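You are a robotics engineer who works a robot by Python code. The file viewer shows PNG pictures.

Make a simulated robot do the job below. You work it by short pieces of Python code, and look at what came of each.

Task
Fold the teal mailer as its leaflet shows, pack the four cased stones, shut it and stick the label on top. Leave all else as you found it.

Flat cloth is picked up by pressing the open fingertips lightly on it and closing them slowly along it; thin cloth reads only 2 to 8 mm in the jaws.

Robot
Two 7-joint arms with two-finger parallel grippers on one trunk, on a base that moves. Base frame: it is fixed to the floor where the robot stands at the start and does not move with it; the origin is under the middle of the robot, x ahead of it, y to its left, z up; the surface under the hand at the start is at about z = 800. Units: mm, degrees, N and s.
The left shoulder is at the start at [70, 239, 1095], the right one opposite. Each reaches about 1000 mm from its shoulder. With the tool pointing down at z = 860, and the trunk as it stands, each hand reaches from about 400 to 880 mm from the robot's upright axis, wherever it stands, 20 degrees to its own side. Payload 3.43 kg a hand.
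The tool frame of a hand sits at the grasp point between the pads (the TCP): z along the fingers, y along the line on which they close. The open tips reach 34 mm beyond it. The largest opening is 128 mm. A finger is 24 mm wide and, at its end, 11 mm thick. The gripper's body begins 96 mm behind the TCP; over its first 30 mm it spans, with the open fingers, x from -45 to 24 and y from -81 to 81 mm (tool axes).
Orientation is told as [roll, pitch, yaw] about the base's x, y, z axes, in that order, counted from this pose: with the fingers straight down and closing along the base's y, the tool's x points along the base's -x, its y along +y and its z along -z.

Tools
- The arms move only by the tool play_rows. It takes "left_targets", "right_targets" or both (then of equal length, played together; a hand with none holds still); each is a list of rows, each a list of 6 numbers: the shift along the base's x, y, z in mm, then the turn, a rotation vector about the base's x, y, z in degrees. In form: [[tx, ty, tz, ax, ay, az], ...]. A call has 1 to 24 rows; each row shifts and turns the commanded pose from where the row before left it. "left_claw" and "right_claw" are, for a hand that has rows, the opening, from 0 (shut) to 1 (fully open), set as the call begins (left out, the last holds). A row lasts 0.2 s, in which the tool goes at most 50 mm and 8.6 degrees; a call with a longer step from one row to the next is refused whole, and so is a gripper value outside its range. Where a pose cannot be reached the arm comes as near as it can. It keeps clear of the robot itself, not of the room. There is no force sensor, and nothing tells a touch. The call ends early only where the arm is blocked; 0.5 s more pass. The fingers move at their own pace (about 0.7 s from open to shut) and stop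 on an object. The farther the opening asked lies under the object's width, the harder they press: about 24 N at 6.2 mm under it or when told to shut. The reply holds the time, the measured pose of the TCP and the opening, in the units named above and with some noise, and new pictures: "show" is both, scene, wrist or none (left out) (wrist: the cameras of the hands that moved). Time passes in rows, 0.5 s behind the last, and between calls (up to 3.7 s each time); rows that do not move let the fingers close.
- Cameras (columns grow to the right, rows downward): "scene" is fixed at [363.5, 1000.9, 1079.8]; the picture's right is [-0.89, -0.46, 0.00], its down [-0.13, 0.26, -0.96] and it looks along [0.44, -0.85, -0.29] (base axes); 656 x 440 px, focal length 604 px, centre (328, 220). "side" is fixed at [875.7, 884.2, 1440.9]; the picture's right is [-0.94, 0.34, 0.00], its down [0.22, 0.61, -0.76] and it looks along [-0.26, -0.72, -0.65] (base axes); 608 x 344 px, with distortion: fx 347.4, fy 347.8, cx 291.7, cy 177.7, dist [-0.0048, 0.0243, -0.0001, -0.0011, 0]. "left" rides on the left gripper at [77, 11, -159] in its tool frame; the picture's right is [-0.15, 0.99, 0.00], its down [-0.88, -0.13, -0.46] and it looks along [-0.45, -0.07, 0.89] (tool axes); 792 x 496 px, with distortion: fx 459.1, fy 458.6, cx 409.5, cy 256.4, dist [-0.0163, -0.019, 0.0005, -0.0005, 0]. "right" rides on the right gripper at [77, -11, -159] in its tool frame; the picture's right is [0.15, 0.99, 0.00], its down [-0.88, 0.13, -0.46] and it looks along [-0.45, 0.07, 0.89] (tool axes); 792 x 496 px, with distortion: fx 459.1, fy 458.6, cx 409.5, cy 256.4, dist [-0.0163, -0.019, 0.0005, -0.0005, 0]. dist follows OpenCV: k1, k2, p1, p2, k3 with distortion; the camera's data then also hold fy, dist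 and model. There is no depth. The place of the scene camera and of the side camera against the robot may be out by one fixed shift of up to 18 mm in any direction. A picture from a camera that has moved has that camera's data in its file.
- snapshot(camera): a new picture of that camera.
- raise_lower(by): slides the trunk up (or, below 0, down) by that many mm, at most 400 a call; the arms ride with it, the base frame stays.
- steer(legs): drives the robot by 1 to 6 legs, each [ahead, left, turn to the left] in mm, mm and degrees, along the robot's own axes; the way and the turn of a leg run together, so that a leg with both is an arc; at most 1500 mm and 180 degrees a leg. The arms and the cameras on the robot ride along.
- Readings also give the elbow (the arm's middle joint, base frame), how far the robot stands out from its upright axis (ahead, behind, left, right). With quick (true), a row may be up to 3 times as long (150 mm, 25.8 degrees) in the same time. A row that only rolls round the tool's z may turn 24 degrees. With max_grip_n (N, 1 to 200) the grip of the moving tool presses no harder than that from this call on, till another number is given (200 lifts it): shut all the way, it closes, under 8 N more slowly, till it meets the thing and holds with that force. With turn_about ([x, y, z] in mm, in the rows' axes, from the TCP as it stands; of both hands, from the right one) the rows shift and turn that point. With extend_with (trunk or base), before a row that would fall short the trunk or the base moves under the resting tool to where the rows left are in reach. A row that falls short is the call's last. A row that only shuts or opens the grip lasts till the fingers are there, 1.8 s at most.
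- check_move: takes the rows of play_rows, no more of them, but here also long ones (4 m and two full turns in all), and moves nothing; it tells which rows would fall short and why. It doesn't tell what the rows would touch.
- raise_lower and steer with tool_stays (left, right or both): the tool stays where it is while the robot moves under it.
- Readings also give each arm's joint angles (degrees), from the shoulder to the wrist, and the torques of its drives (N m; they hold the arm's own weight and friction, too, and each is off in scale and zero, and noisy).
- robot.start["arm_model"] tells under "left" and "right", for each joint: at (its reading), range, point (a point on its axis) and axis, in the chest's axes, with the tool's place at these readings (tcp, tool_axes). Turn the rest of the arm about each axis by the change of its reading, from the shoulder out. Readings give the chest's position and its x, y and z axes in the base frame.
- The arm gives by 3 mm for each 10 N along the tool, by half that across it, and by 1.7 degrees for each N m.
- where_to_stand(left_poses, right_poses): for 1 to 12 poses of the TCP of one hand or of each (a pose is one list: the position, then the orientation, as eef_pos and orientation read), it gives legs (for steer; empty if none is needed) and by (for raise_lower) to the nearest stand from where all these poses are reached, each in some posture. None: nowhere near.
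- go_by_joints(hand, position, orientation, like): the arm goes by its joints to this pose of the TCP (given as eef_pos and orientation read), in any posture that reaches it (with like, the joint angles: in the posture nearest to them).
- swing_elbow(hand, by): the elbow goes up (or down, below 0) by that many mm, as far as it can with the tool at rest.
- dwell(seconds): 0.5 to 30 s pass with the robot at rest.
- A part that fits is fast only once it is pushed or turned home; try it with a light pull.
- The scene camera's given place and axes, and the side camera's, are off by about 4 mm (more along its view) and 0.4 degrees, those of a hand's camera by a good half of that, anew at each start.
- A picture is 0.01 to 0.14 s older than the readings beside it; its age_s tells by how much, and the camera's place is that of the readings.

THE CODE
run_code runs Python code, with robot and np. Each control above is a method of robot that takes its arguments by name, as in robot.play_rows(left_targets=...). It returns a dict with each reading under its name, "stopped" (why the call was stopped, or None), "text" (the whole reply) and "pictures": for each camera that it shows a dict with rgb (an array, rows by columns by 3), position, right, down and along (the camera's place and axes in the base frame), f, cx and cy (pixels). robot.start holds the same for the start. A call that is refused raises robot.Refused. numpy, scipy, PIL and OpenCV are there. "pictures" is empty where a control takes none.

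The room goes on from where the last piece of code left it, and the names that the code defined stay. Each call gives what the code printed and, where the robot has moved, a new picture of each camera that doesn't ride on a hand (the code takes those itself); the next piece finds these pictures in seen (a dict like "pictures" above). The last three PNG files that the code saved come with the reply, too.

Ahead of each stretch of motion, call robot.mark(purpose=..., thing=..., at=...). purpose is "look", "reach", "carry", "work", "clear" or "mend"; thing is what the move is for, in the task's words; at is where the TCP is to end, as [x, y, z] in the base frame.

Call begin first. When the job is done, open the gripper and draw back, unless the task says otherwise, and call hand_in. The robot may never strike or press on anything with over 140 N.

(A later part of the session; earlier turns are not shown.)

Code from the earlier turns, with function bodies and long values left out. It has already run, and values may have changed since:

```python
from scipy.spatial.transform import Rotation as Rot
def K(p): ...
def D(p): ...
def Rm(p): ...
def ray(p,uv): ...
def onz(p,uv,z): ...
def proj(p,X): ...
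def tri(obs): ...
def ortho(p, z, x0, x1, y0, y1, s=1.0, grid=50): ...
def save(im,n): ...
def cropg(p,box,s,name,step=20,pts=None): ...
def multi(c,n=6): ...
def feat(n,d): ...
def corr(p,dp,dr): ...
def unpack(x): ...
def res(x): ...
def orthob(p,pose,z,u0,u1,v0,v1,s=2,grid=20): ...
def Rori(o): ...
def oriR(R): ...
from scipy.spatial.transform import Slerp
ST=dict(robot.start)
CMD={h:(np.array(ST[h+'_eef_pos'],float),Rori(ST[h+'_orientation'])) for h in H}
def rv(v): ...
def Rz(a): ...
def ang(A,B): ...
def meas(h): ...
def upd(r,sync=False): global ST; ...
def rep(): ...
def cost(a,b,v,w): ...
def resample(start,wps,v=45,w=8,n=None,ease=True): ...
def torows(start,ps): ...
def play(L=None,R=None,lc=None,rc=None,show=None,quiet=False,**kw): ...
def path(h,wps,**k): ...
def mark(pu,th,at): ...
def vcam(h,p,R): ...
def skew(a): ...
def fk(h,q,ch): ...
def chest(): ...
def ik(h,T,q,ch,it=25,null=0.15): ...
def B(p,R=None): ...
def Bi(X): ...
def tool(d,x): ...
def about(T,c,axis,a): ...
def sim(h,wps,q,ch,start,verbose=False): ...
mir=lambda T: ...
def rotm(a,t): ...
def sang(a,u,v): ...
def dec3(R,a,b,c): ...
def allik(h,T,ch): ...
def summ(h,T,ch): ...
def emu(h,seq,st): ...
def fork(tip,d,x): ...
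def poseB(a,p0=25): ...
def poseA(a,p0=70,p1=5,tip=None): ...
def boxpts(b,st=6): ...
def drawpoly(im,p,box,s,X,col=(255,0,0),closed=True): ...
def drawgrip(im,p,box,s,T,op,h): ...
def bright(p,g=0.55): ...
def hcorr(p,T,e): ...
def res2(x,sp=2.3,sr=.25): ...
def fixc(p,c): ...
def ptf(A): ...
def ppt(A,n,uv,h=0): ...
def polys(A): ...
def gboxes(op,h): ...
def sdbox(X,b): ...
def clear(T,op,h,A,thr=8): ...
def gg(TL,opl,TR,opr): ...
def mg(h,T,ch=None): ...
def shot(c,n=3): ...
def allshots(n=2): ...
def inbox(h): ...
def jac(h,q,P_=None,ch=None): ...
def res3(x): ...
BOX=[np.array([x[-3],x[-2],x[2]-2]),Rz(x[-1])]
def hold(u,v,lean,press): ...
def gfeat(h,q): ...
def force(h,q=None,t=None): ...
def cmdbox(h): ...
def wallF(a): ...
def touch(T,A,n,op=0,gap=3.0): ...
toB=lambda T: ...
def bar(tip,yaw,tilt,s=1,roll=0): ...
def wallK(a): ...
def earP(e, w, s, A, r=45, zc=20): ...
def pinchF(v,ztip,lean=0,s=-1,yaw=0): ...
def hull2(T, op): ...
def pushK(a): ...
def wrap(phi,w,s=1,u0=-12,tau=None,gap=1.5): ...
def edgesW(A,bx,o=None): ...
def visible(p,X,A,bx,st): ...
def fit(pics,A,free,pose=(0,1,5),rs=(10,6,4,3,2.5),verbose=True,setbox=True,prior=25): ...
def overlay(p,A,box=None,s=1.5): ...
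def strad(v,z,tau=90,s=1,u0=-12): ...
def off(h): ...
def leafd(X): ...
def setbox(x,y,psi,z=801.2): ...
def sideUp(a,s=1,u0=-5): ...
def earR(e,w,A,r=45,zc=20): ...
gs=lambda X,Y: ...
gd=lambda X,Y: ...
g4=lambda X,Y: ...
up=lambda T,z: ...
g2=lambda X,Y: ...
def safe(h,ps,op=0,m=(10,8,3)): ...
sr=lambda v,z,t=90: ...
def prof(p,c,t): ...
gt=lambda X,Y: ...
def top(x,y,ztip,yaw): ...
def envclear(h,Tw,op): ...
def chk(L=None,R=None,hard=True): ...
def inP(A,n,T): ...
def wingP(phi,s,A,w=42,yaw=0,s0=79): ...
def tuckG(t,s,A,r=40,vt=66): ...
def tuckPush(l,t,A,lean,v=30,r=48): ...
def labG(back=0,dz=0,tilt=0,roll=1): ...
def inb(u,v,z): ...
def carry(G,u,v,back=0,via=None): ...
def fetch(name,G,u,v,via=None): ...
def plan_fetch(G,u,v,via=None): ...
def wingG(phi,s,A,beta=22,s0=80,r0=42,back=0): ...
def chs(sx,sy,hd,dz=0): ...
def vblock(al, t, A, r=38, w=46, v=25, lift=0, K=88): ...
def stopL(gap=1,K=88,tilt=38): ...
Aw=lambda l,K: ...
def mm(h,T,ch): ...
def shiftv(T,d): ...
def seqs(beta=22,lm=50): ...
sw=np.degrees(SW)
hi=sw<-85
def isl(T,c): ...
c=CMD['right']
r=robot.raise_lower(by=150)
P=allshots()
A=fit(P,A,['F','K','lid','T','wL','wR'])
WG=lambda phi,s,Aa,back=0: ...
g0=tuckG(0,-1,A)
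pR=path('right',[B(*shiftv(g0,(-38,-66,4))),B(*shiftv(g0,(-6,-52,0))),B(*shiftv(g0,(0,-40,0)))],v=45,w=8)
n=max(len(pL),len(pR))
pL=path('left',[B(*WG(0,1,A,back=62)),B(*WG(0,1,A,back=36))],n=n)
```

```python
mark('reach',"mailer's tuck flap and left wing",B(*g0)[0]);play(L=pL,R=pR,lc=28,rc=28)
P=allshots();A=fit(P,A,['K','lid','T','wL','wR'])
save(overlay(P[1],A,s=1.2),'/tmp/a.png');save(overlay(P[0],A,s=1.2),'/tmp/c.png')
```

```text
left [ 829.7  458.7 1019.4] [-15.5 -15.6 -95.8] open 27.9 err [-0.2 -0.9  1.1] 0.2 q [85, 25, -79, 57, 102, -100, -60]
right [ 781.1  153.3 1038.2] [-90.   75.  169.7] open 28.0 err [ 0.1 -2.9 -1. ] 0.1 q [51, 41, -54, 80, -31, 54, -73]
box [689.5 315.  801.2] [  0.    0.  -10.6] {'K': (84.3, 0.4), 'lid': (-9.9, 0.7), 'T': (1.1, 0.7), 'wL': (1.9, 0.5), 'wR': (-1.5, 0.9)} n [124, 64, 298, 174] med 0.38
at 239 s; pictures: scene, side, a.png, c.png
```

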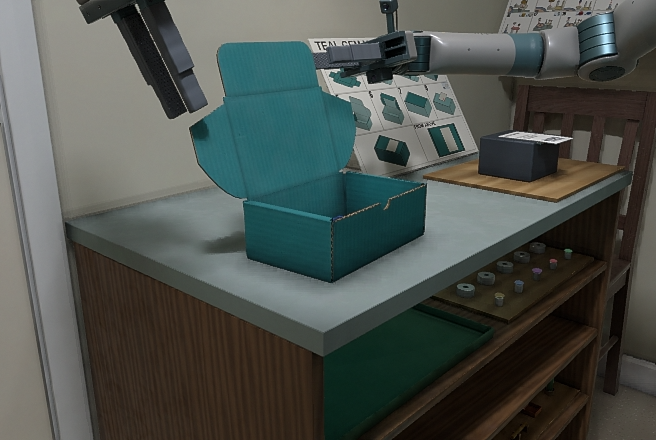

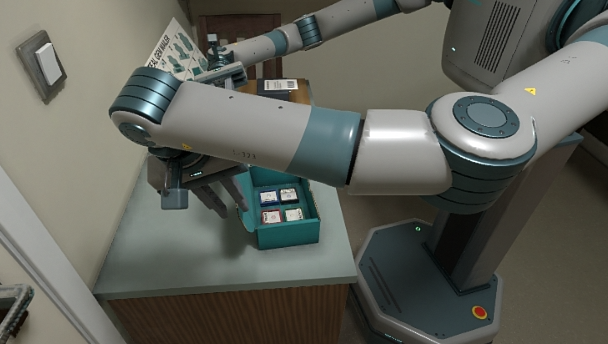

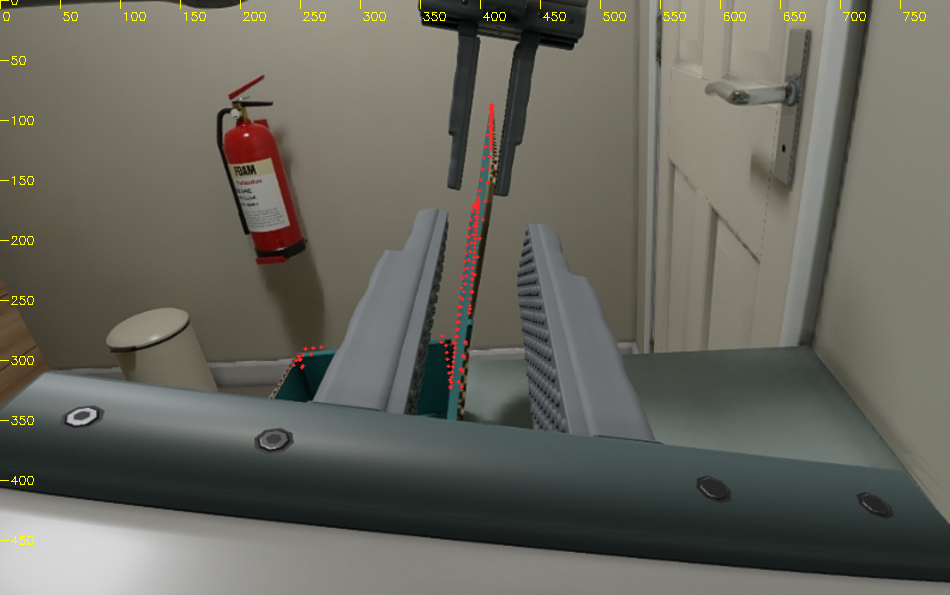

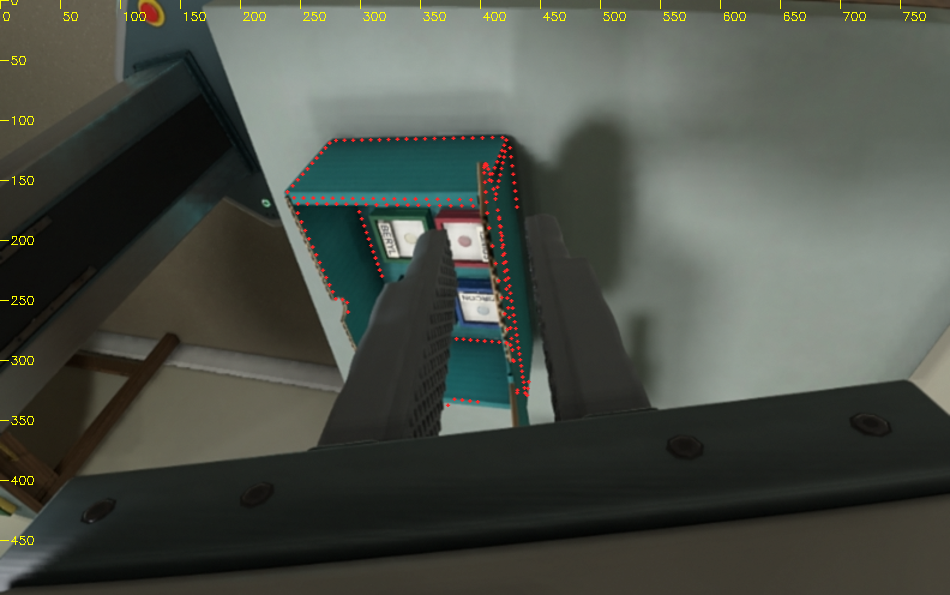

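```python
A['T']=0.5
gL=B(*WG(1.5,1,A));gR=B(*tuckG(0.5,-1,A))
pL=path('left',[gL],n=3);pR=path('right',[gR],n=3)
roll=[B(*tuckG(t,-1,A)) for t in np.r_[4,np.linspace(12,100,12),105,108]]
print([(i,k) for i,k in enumerate(clear(toB(T),4,'right',{**A,'T':t}) for T,t in zip(roll,np.r_[4,np.linspace(12,100,12),105,108])) if set(k)-{'f:T'}])
safe('right',pR+roll,4);chk(L=pL,R=pR+roll);print(min(gg(gL,4,T,4) for T in roll))
mark('reach',"mailer's tuck flap and left wing",gR[0]);play(L=pL,R=pR,quiet=True)
play(L=[gL],R=[gR],lc=0,rc=0)
mark('work',"mailer's tuck flap",roll[-1][0]);play(R=roll)
print(off('left'),off('right'),force('left')[0],force('right')[0])
P=allshots();A1=fit(P,{**A,'T':108},['K','lid','T','wL','wR'],setbox=False)
save(overlay(P[2],A1,(150,20,470,300),s=3),'/tmp/a.png');save(overlay(P[1],A1,s=1.2),'/tmp/c.png')
```

```text
[]
env right [ 77 105 116]
every row is in reach
204
left [821.2 449.9 986.5] [-16.  -15.2 -94.8] open 2.1 err [ 1.4 -0.8  1.7] 0.3 q [82, 25, -79, 60, 101, -98, -58]
right [ 788.6  192.6 1040.3] [-89.8  75.  169.5] open 2.0 err [-0.1 -2.2  1.6] 0.2 q [52, 38, -56, 81, -33, 49, -72]
left [821.7 450.2 986.7] [-15.8 -15.4 -94.7] open 2.1 err [ 1.9 -0.5  1.9] 0.6 q [82, 25, -79, 60, 101, -97, -58]
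right [738.9 202.  998.5] [ 90.2  -1.9 -10.1] open 2.0 err [-0.3 -2.   0.1] 0.7 q [34, 32, -34, 88, -54, 57, -168]
[ 1.9 -0.2  1.9] [ 0.1 -2.   0.1] [-3.2 -1.7 -4.2] [ 2.4  0.9 -0.3]
box [692.5 312.7 801.2] [ 0.   0.  -9.9] {'K': (83.2, 0.5), 'lid': (-8.5, 0.9), 'T': (107.5, 0.5), 'wL': (2.2, 0.9), 'wR': (-1.2, 1.2)} n [128, 97, 300, 129] med 0.44
at 245 s; pictures: scene, side, a.png, c.png
```

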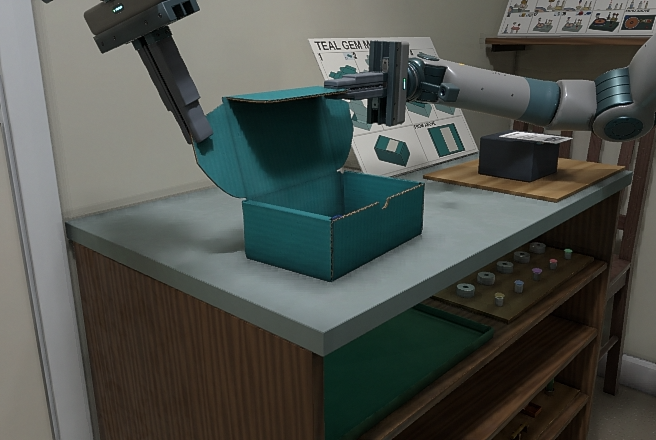

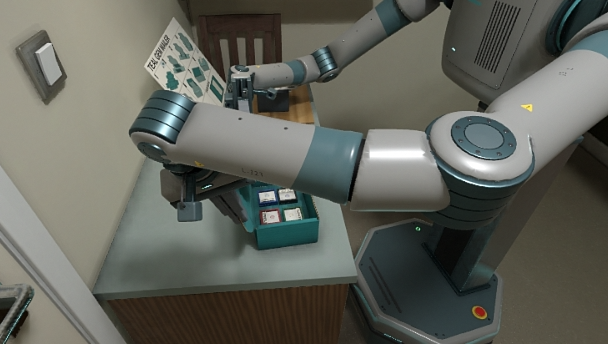

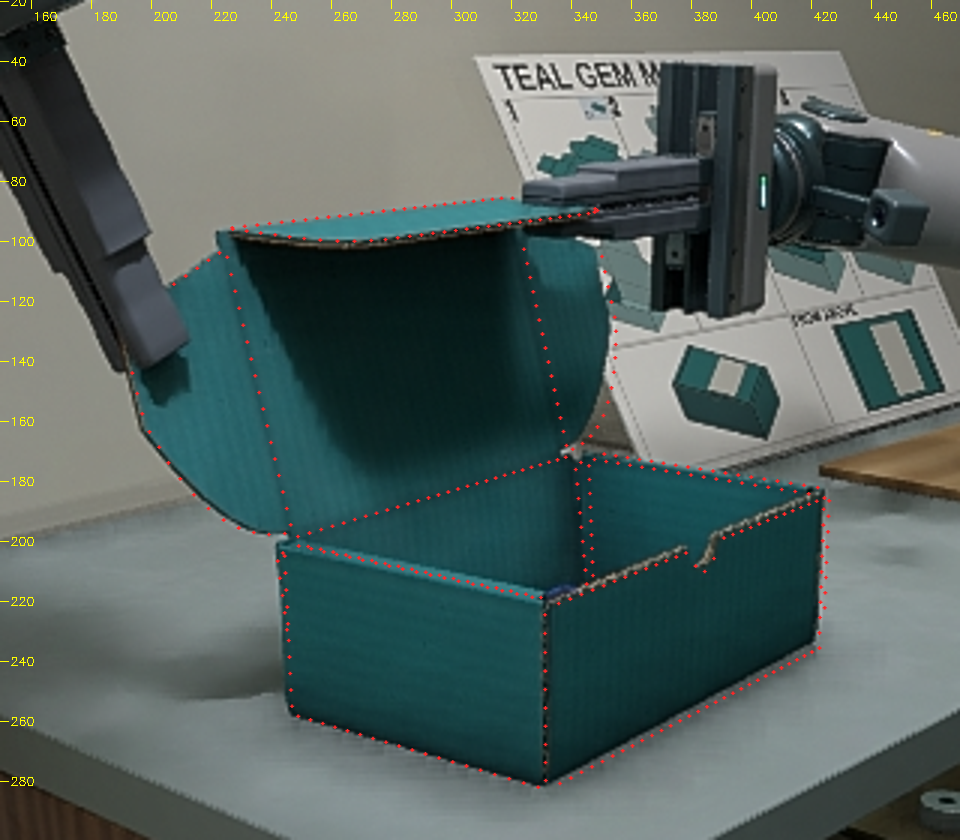

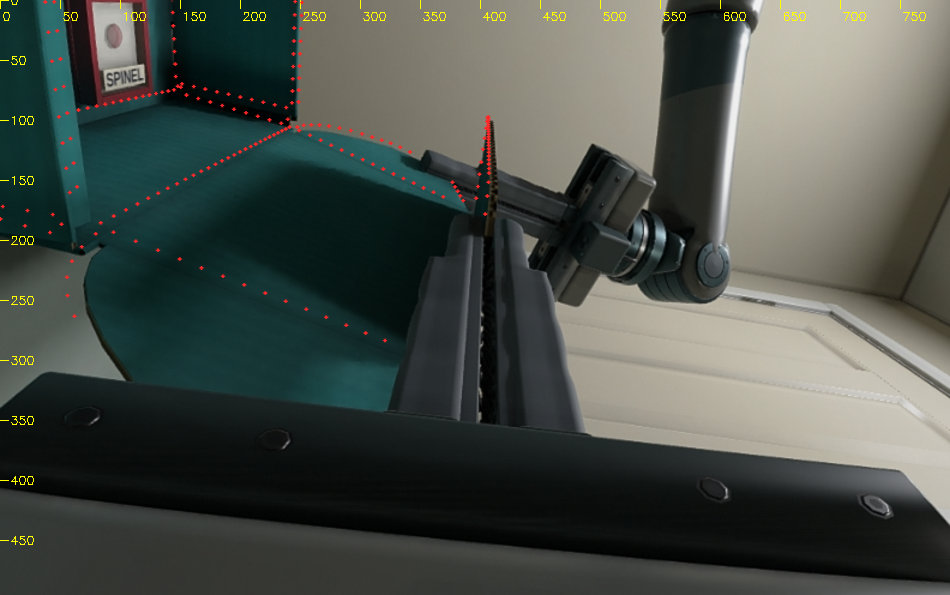

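```python
back=[B(*tuckG(t,-1,A)) for t in (102,94,86,78,70,63)]
A['T']=57
g=tuckG(60,-1,A)
p2=resample(back[-1],[B(*shiftv(g,(0,-44,0))),B(*WG(-1,-1,A,back=66)),B(*WG(-1,-1,A,back=36))],v=45,w=8)
print(len(p2),[(i,k) for i,k in enumerate(clear(toB(T),28,'right',A,thr=10) for T in p2) if k])
safe('right',back+p2,28);chk(R=back+p2);print(min(gg(meas('left'),4,T,28) for T in p2))
```

```text
15 [(0, {'f:T': 9.8})]
env right [ 99 106 120]
every row is in reach
227
at 245 s; pictures: scene, side
```

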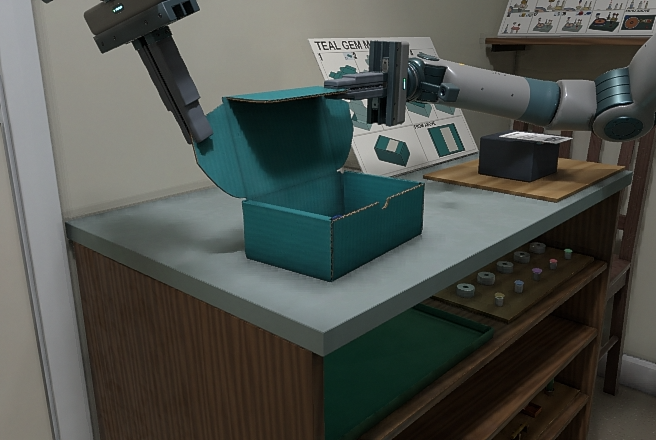

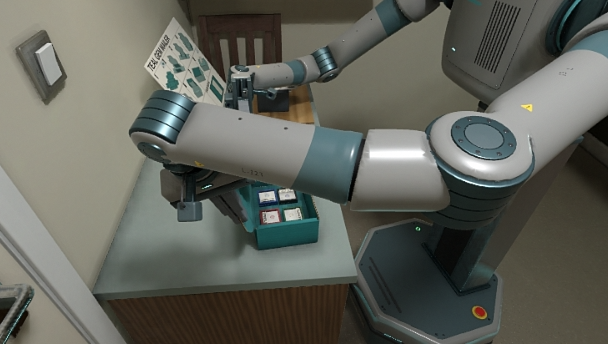

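```python
mark('work',"mailer's tuck flap",back[-1][0]);play(R=back,quiet=True)
mark('reach',"mailer's right wing",B(*WG(-1,-1,A))[0]);play(R=[back[-1]]*2+p2,rc=28)
P=allshots();A=fit(P,A,['K','lid','T','wL','wR'])
save(overlay(P[2],A,(150,20,470,300),s=3),'/tmp/a.png');save(overlay(P[1],A,s=1.2),'/tmp/c.png')
print(inbox('left'),WG(A['wL'],1,A)[0])
```

```text
left [820.1 450.2 986.1] [-16.  -15.3 -94.7] open 2.1 err [ 0.3 -0.5  1.3] 0.4 q [82, 25, -79, 60, 101, -98, -58]
right [ 773.3  128.2 1017.7] [ -16.1   15.6 -103.9] open 28.1 err [ 1.2 -1.2  0.4] 0.2 q [86, 30, -84, 73, -73, 90, -39]
box [691.  312.7 801.2] [ 0.   0.  -9.5] {'K': (83.3, 0.6), 'lid': (-8.3, 1.0), 'T': (54.5, 0.5), 'wL': (3.2, 0.9), 'wR': (-1.1, 0.8)} n [133, 103, 319, 124] med 0.48
(array([104.6, 156.9, 184.9]), array([[-0.1,  1. , -0.3],
       [ 1. ,  0. , -0.3],
       [-0.3, -0.3, -0.9]])) [101.6 157.3 184.2]
at 251 s; pictures: scene, side, a.png, c.png
```

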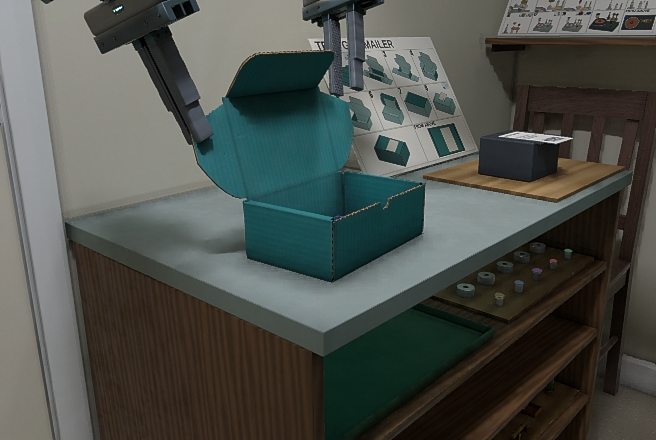

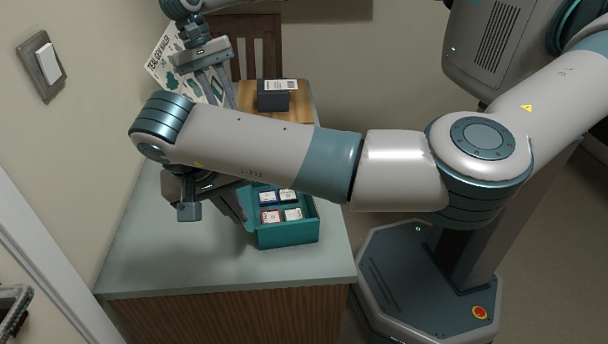

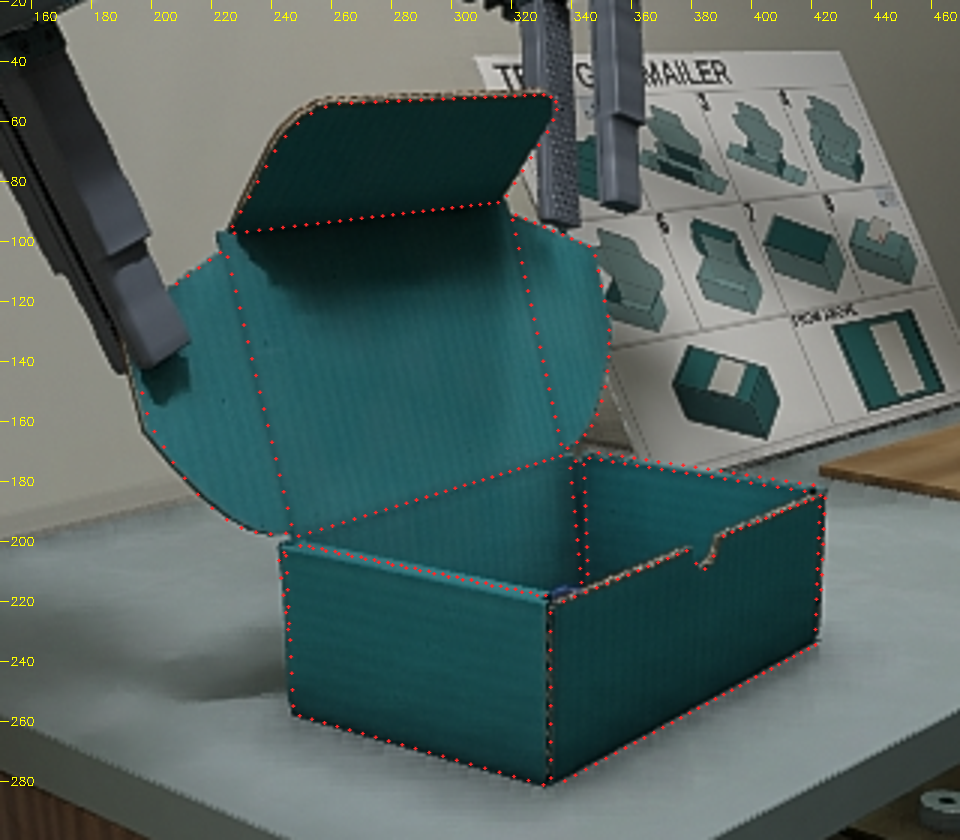

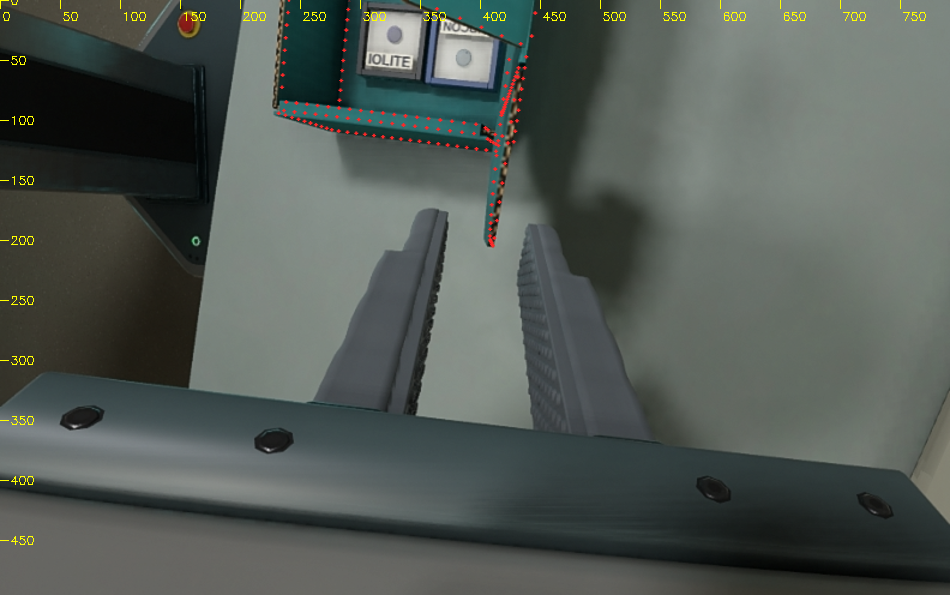

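```python
A['K']=83.5;A['lid']=-8.7
gR=B(*WG(-0.5,-1,A));pR=path('right',[gR],n=3)
ph=np.r_[5,np.linspace(12,89,11),93.5]
fL=[B(*WG(p,1,A)) for p in ph];fR=[B(*WG(p,-1,A)) for p in ph]
print('L start diff',Bi(CMD['left'][0])-WG(1.5,1,A)[0])
for p,a,b in list(zip(ph,fL,fR))[-4:]:
    Ab={**A,'wL':p,'wR':p};print(round(p),gg(a,3,b,3),clear(toB(a),4,'left',Ab),clear(toB(b),4,'right',Ab))
lids=np.r_[-6,np.linspace(0,42,8),45]
Ks=np.interp(lids,[-8,45],[83.5,86])
sL=[B(*WG(93.5,1,Aw(l,k))) for l,k in zip(lids,Ks)];sR=[B(*WG(93.5,-1,Aw(l,k))) for l,k in zip(lids,Ks)]
for l,k,a,b in list(zip(lids,Ks,sL,sR))[-3:]:
    Ab={**A,'wL':93.5,'wR':93.5,'lid':l,'K':k};print(round(l),clear(toB(a),4,'left',Ab,15),clear(toB(b),4,'right',Ab,15))
chk(L=[CMD['left']]*3+fL+sL,R=pR+fR+sR)
```

```text
L start diff [ 0.8  0.1 -0.1]
74 75 {'f:wL': 2.0} {'f:wR': 2.0}
81 53 {'f:wL': 2.0} {'f:wR': 2.0}
89 34 {'f:wL': 2.0} {'f:wR': 2.0}
94 18 {'f:T': 7.7, 'f:wL': 2.0} {'f:T': 7.7, 'f:wR': 2.0}
36 {'f:T': 7.7, 'f:wL': 2.0} {'f:T': 7.7, 'f:wR': 2.0}
42 {'f:T': 7.7, 'f:wL': 2.0} {'f:T': 7.7, 'f:wR': 2.0}
45 {'f:T': 7.7, 'f:wL': 2.0} {'f:T': 7.7, 'f:wR': 2.0}
every row is in reach
at 251 s; pictures: scene, side
```

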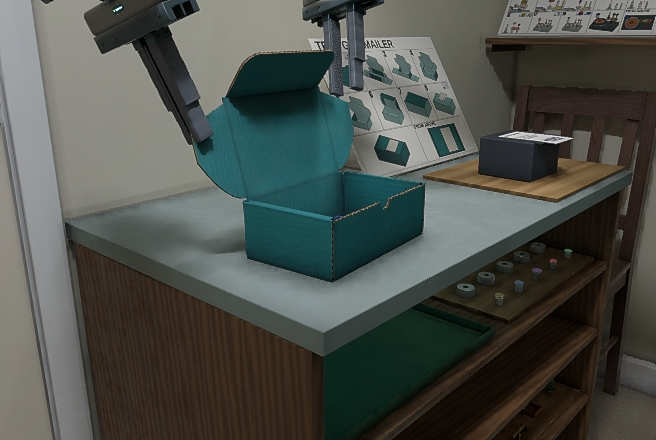

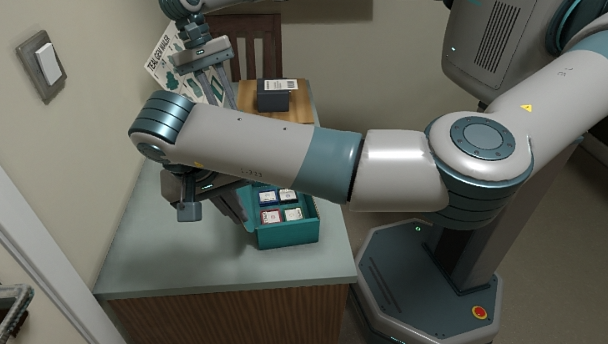

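```python
mark('reach',"mailer's right wing",gR[0]);play(R=pR,quiet=True);play(R=[gR],rc=0,quiet=True);print(ST['right_opening'],ST['left_opening']);assert 1<ST['right_opening']<4
mark('work',"mailer's lid wings",fR[-1][0]);play(L=fL,R=fR)
print(off('left'),off('right'),force('left')[0],force('right')[0])
P=allshots();A1=fit(P,{**A,'wL':93.5,'wR':93.5},['K','lid','T','wL','wR'],setbox=False)
save(overlay(P[2],A1,(150,20,470,300),s=3),'/tmp/a.png');save(overlay(P[1],A1,s=1.2),'/tmp/c.png');save(overlay(P[0],A1,s=1.2),'/tmp/b.png')
```

```text
2.0 2.1
left [ 753.7  398.1 1001.8] [ 0.7 -1.  -6.5] open 2.1 err [1.1 1.1 1.5] 0.4 q [87, 28, -87, 93, 86, -92, 63]
right [ 721.6  212.4 1002.8] [  1.1   0.8 167.5] open 2.2 err [-0.1 -0.6  2.5] 0.4 q [94, 22, -97, 94, -88, 85, 81]
[0.9 1.2 1.5] [-0.  -0.6  2.5] [-0.4  1.5 -5.3] [-0.2 -3.5 -3.7]
box [692.5 308.5 801.2] [ 0.   0.  -8.3] {'K': (83.0, 0.5), 'lid': (-6.4, 0.7), 'T': (53.8, 0.7), 'wL': (92.5, 0.6), 'wR': (95.4, 1.1)} n [174, 85, 317, 262] med 0.35
at 256 s; pictures: scene, side, a.png, c.png, b.png
```

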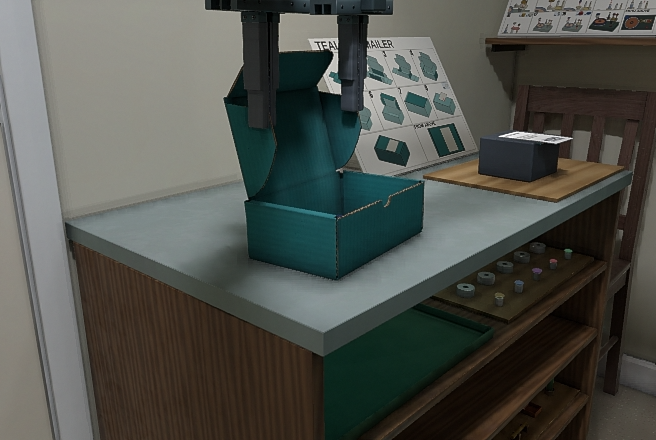

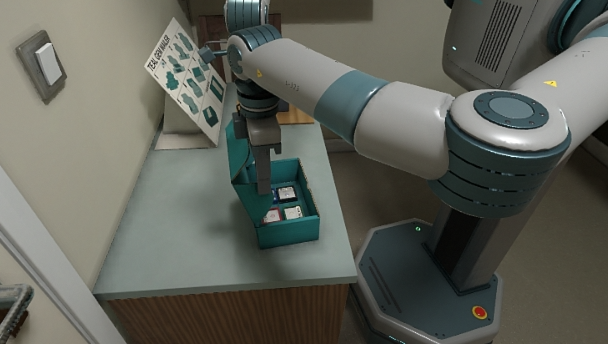

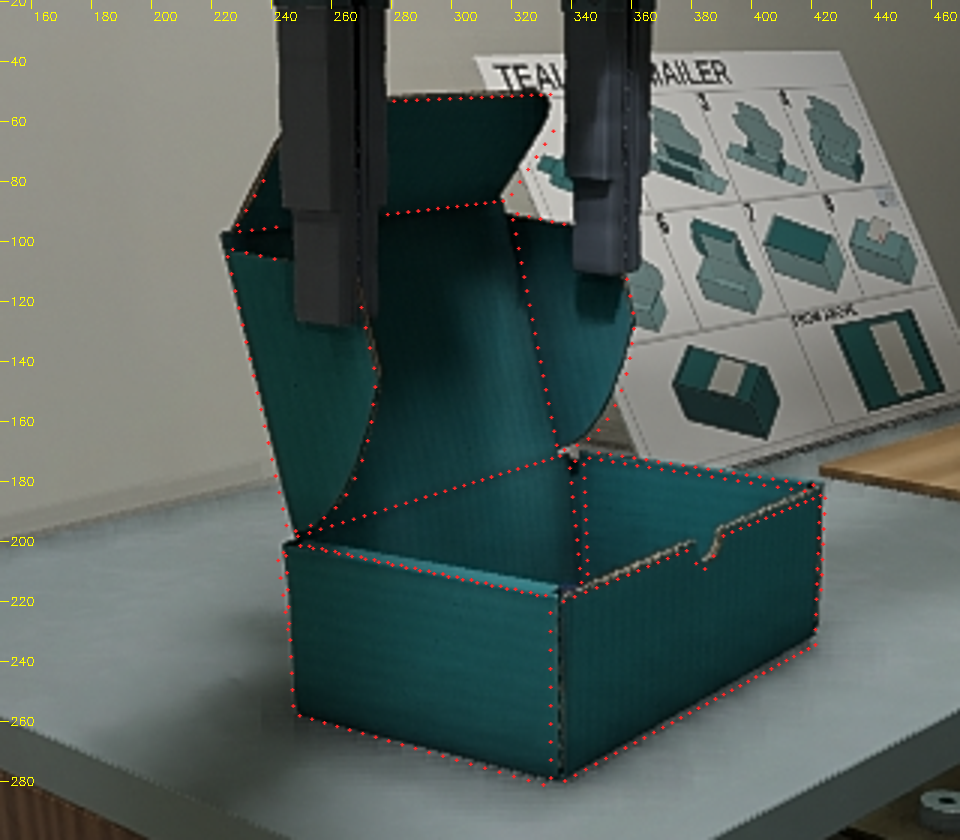

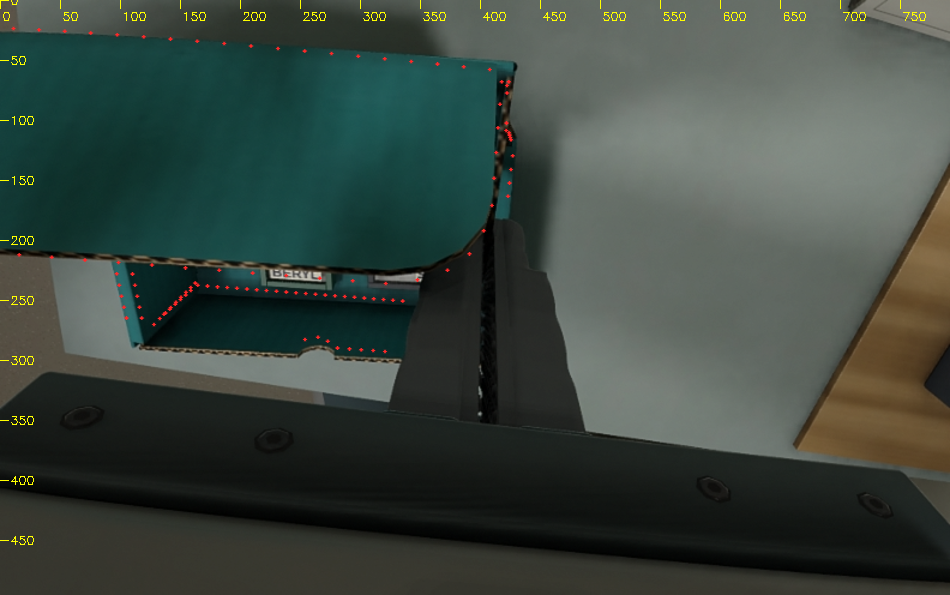

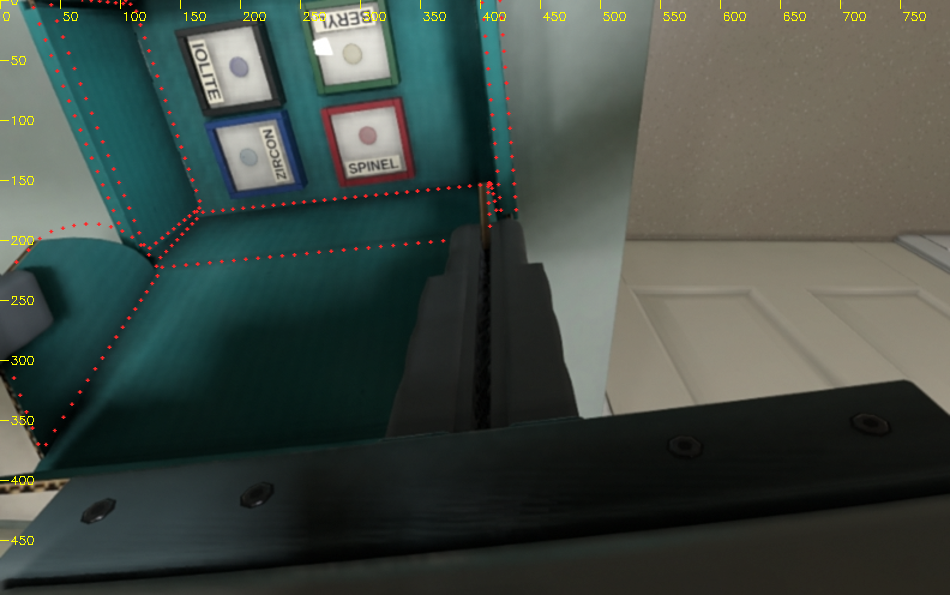

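```python
B_old=[BOX[0].copy(),BOX[1].copy()]
A1=fit(P,{**A,'wL':93.5,'wR':93.5},['K','lid','T','wL','wR'],pose=(0,1,2,3,4,5),setbox=True)
save(overlay(P[2],A1,(150,20,470,300),s=3),'/tmp/a.png');save(overlay(P[1],A1,s=1.2),'/tmp/c.png');save(overlay(P[0],A1,s=1.2),'/tmp/b.png')
for h,n in (('left','wL'),('right','wR')):
    t,R=ptf(A1)[n];T=inbox(h);print(h,((T[0]+34*T[1][:,2]-t)@R-[141,0,1]).round(1),(R.T@T[1]).round(2).tolist())
B_new=[BOX[0].copy(),BOX[1].copy()];BOX[0],BOX[1]=B_old[0].copy(),B_old[1].copy()
```

```text
box [690.8 310.8 803.9] [ 0.2  1.2 -8.4] {'K': (83.7, 0.4), 'lid': (-6.6, 0.7), 'T': (54.9, 0.7), 'wL': (94.0, 0.6), 'wR': (95.2, 1.0)} n [174, 88, 318, 259] med 0.29
left [ 81.4 145.1  -2.8] [[-0.26, 0.0, -0.97], [0.96, -0.03, -0.26], [-0.03, -1.0, 0.01]]
right [  81.7 -150.2   -0.9] [[0.26, 0.0, -0.97], [0.97, 0.02, 0.26], [0.02, -1.0, 0.0]]
at 256 s; pictures: a.png, c.png, b.png
```

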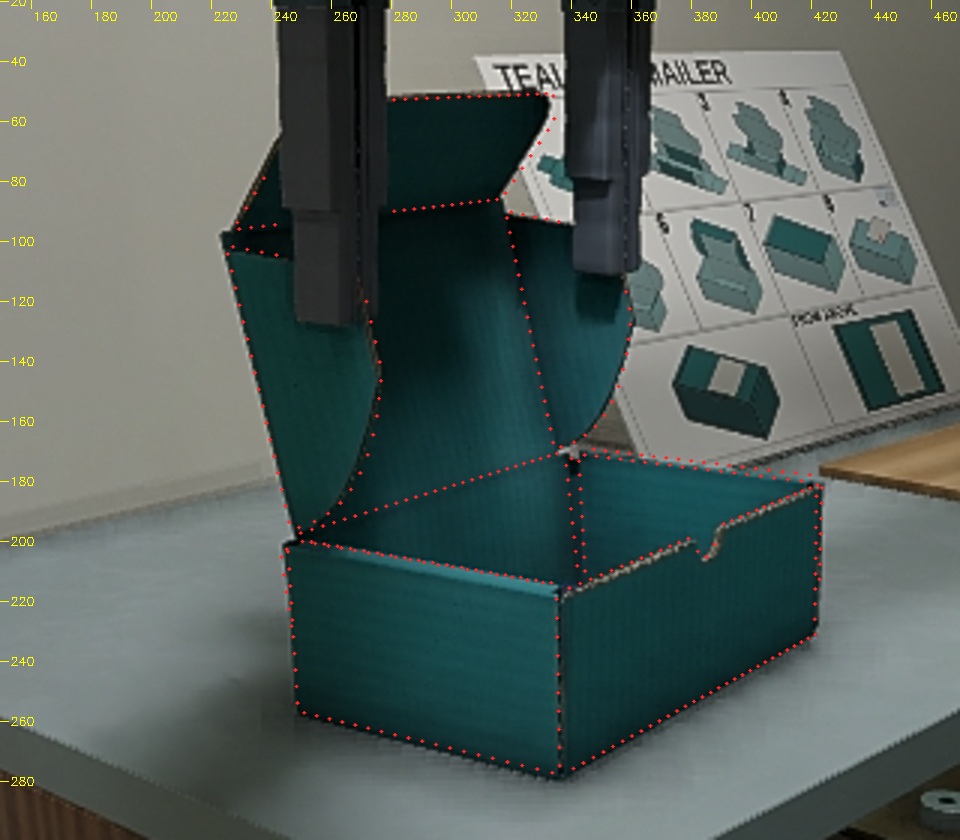

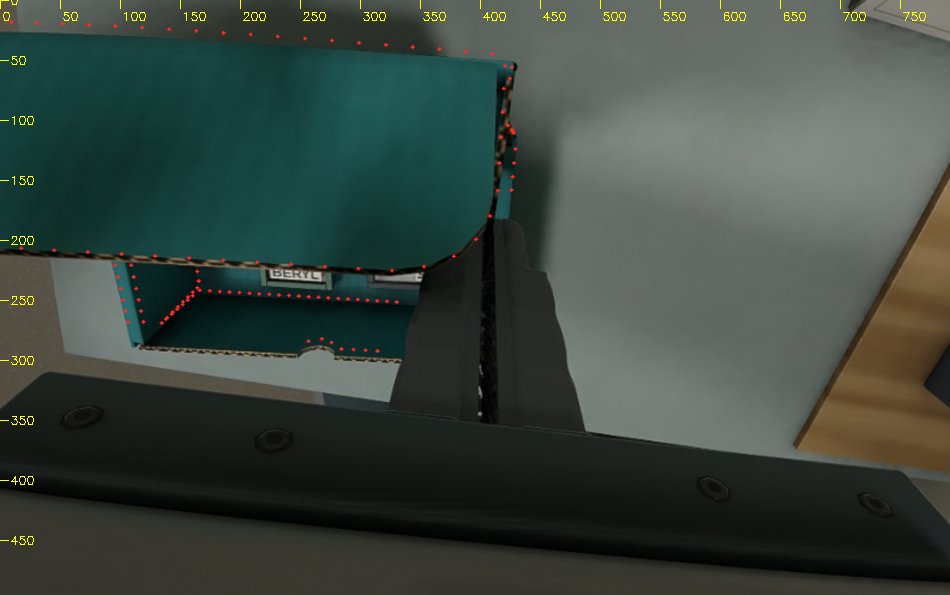

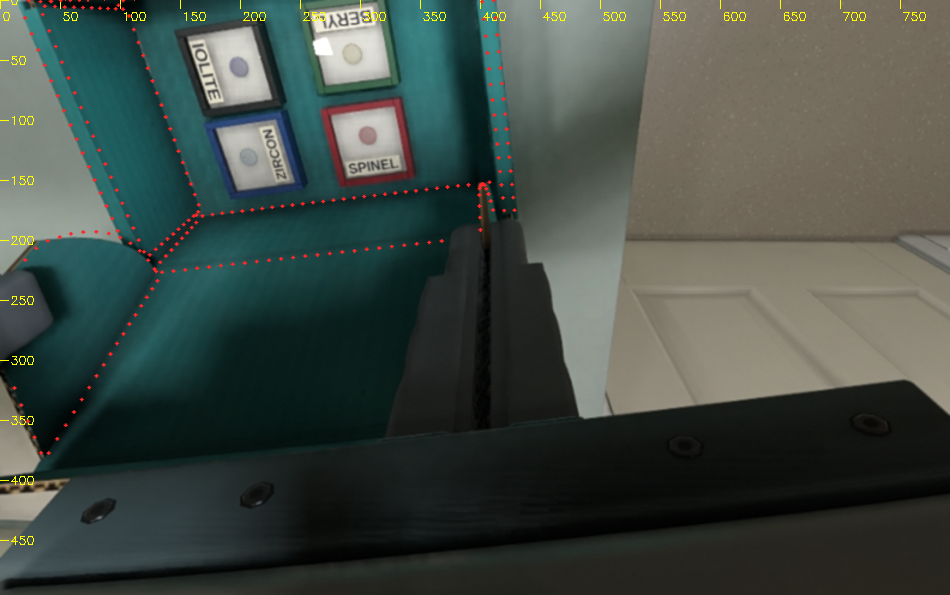

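```python
hp=B_new[0]+B_new[1]@ppt(A1,'K',(141,0));ax=B_new[1][:,1].copy();ax[2]=0;ax/=np.linalg.norm(ax);fu=np.cross(ax,[0,0,1])
def swing(T,d,Dm=56):
    Q=rv(-ax*d);return (hp+Q@(T[0]-hp)-fu*3*d/Dm-np.array([0,0,1.0])*min(1,d/15),Q@T[1])
ds=np.r_[2.5,np.linspace(7.5,53,9),56]
sL=[swing(CMD['left'],d) for d in ds];sR=[swing(CMD['right'],d) for d in ds]
Ae={**A1,'K':86,'lid':46,'wL':93.5,'wR':93.5}
print(hp,Bi(sL[-1][0]),WG(93.5,1,Ae)[0],Bi(sR[-1][0]),WG(93.5,-1,Ae)[0],clear(toB(sL[-1]),4,'left',Ae,15),clear(toB(sR[-1]),4,'right',Ae,15))
chk(L=sL,R=sR)
mark('work',"mailer's lid",sR[-1][0]);play(L=sL,R=sR)
print(off('left'),off('right'),force('left')[0],force('right')[0]);print(ST['left_elbow'],ST['right_elbow'])
BOX[0]=np.array([*B_new[0][:2],801.2]);BOX[1]=Rz(-8.4)
P=allshots();A=fit(P,Ae,['K','lid','T','wL','wR'])
save(overlay(P[2],A,(150,20,470,300),s=3),'/tmp/a.png');save(overlay(P[1],A,s=1.2),'/tmp/c.png');save(overlay(P[0],A,s=1.2),'/tmp/b.png')
```

```text
[766.7 299.4 876.8] [-46.1  91.6 120.2] [-48.   93.3 118.2] [-44.5 -95.  117.2] [-48.  -93.3 118.2] {'f:T': 3.8, 'f:wL': 0.2} {'f:T': 6.3, 'f:wR': 0.4, 'f:oR': 13.4, 'f:sR': 13.4, 'f:iR': 13.7}
every row is in reach
left [662.  409.5 923.4] [ -2.4 -57.2  -4.6] open 2.1 err [ 1.3 -1.2  2. ] 0.5 q [69, 36, -107, 136, 1, -96, 104]
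right [631.7 224.5 919.9] [ -5.4  56.8 164.1] open 2.0 err [ 0.3 -1.9  1.5] 0.4 q [83, 13, -124, 131, -162, 109, 136]
[ 1.5 -0.9  2. ] [ 0.6 -1.8  1.5] [-1.7  2.8 -2. ] [ 0.9 -1.7 -3.5]
[540.9, 756.9, 1110.7] [574.2, -19.6, 1185.7]
box [702.9 306.4 801.2] [ 0.  0. -9.] {'K': (90.2, 0.4), 'lid': (43.1, 0.5), 'T': (51.9, 0.8), 'wL': (94.4, 0.6), 'wR': (92.2, 1.8)} n [129, 61, 226, 251] med 0.38
at 258 s; pictures: scene, side, a.png, c.png, b.png
```

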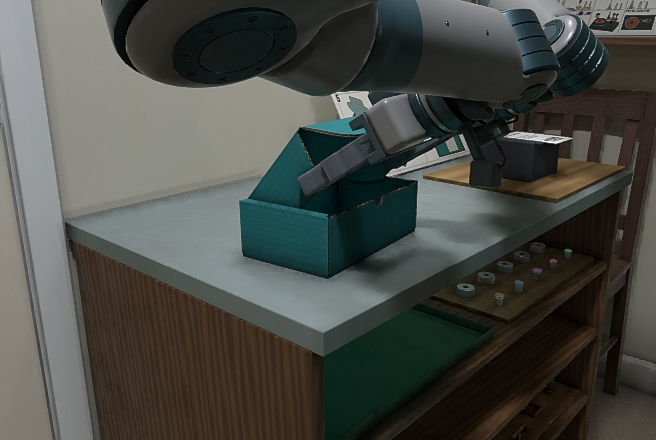

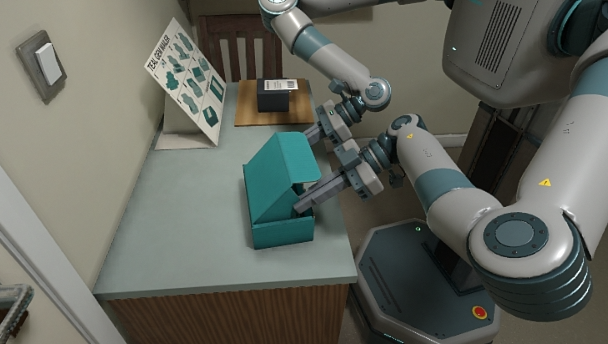

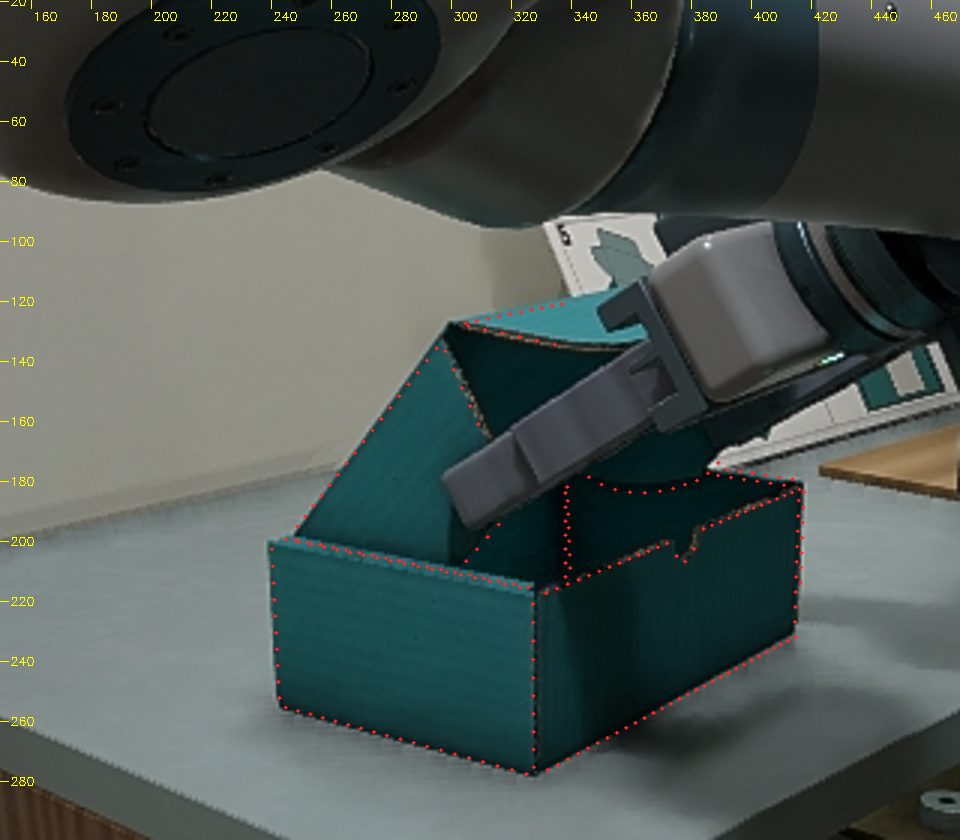

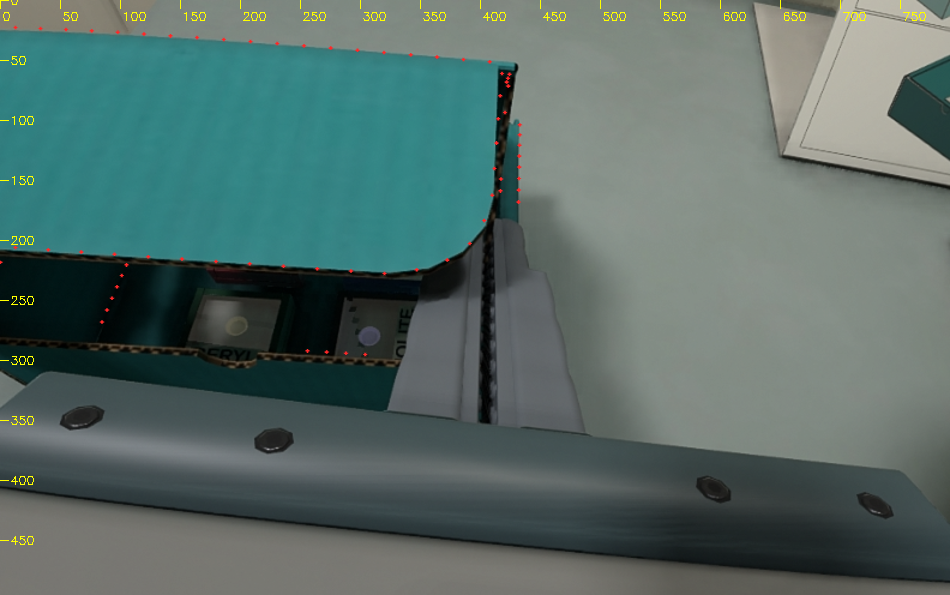

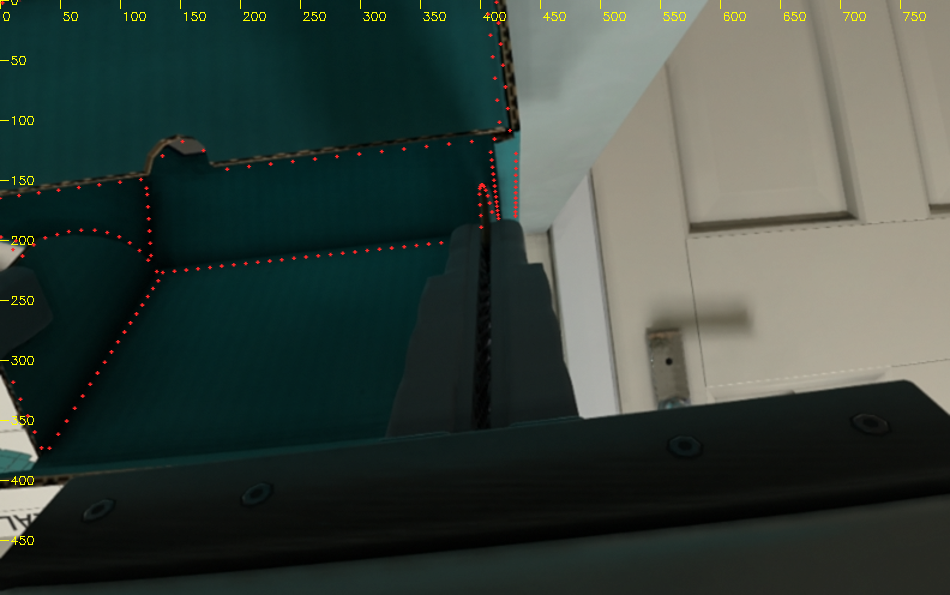

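```python
A['wL']=A['wR']=88.5;A['T']=53;A['K']=90
def backoff(T,d): return (T[0]-d*T[1][:,2],T[1])
cL,cR=cmdbox('left'),cmdbox('right')
sg=stopL(gap=0.5,K=90)
def mix(Ta,Tb,f): return Slerp([0,1],Rot.from_matrix([Ta[1],Tb[1]]))(f).as_matrix()
def tipat(p,R): return (np.array(p,float)-34*R[:,2],R)
wL_=[shiftv(backoff(cL,30),(0,4,0)),shiftv(backoff(cL,30),(0,52,0)),tipat((50,150,108),mix(cL,sg,.55)),shiftv(backoff(sg,110),(14,0,0)),shiftv(backoff(sg,25),(12,0,0))]
pL=path('left',[B(*T) for T in wL_],v=42,w=8)
v0,_=vblock(47,53,A,lift=3,v=20,K=90)
wR_=[shiftv(backoff(cR,30),(0,-4,0)),shiftv(backoff(cR,30),(0,-52,4)),tipat((-50,-150,185),mix(cR,v0,.4)),tipat((-38,-80,215),mix(cR,v0,.75)),shiftv(v0,(-4,0,50))]
pR=path('right',[B(*T) for T in wR_],v=42,w=8)
print(len(pL),len(pR))
for al in (47,60):
    Ab={**A,'lid':90-al}
    print(al,'L',[(i,k) for i,k in enumerate(clear(toB(T),26,'left',Ab) for T in pL) if k]);print(al,'R',[(i,k) for i,k in enumerate(clear(toB(T),26,'right',Ab) for T in pR) if k])
n=max(len(pL),len(pR));ext=lambda p:p+[p[-1]]*(n-len(p))
print([gg(a,26,b,26) for a,b in zip(ext(pL),ext(pR))]);safe('right',pR,26);chk(L=pL,R=pR,hard=False)
```

```text
15 17
47 L [(0, {'f:T': 5.8})]
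47 R [(0, {'f:T': 7.4, 'f:wR': 7.2})]
60 L []
60 R [(10, {'f:T': 6.6})]
[22, 84, 134, 156, 178, 205, 235, 267, 257, 243, 231, 221, 204, 159, 125, 107, 100]
env right [263 255  99]
right hand would fall short: row 5, 6, 7 (row 5: joint 4 at its end (1 is at the shoulder); short by 11.0 mm and 6.0 degrees; another posture of the arm reaches the last pose; with extend_with the robot looks for a place from which the rows are in reach)
at 258 s; pictures: scene, side
```

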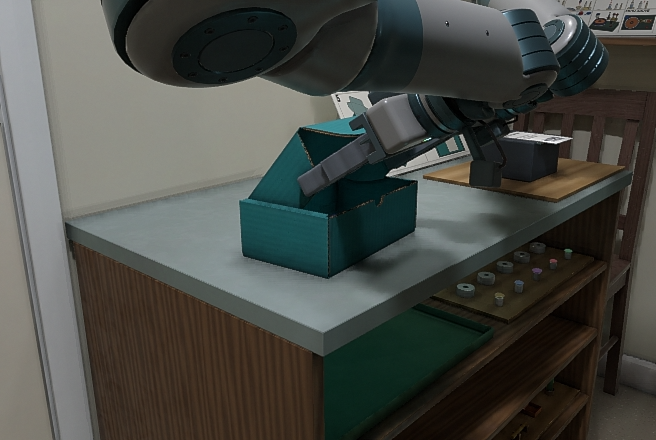

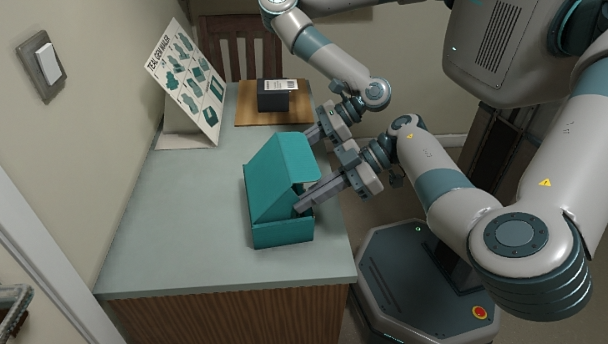

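```python
b30=backoff(cR,30);tp=b30[0]+34*b30[1][:,2];print(tp)
wR_=[shiftv(b30,(0,-4,0)),tipat(tp+(0,-50,0),mix(cR,v0,.06)),tipat((-20,-150,130),mix(cR,v0,.45)),tipat((-25,-140,196),mix(cR,v0,.8)),tipat((-36,-75,216),mix(cR,v0,.95)),shiftv(v0,(-4,0,50))]
pR=path('right',[B(*T) for T in wR_],v=45,w=8.3)
print(len(pL),len(pR))
for al in (47,60):
    Ab={**A,'lid':90-al}
    print(al,'R',[(i,k) for i,k in enumerate(clear(toB(T),26,'right',Ab) for T in pR) if k])
n=max(len(pL),len(pR));pL=path('left',[B(*T) for T in wL_],v=42,w=8,n=n)
print([(i,k) for i,k in enumerate(clear(toB(T),26,'left',A) for T in pL) if k])
print([gg(a,26,b,26) for a,b in zip(pL,pR)]);safe('right',pR,26);chk(L=pL,R=pR,hard=False)
print([isl(toB(T),chest()) for T in pR]);print([mg('left',toB(T)) for T in pL])
```

```text
[-54.7 -90.2 115. ]
15 17
47 R [(0, {'f:T': 7.4, 'f:wR': 8.0})]
60 R []
[(0, {'f:T': 5.3})]
[22, 87, 136, 153, 170, 190, 212, 234, 257, 255, 253, 252, 228, 202, 168, 116, 100]
env right [234 245 100]
every row is in reach
[10, 4, 2, 3, 4, 5, 8, 10, 13, 16, 19, 23, 28, 33, 39, 35, 32]
[(-2, 5), (-5, 2), (-12, 2), (-4, 5), (6, 10), (15, 15), (21, 21), (28, 28), (36, 36), (33, 43), (24, 50), (18, 58), (13, 51), (12, 45), (12, 46), (13, 48), (13, 49)]
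at 258 s; pictures: scene, side
```

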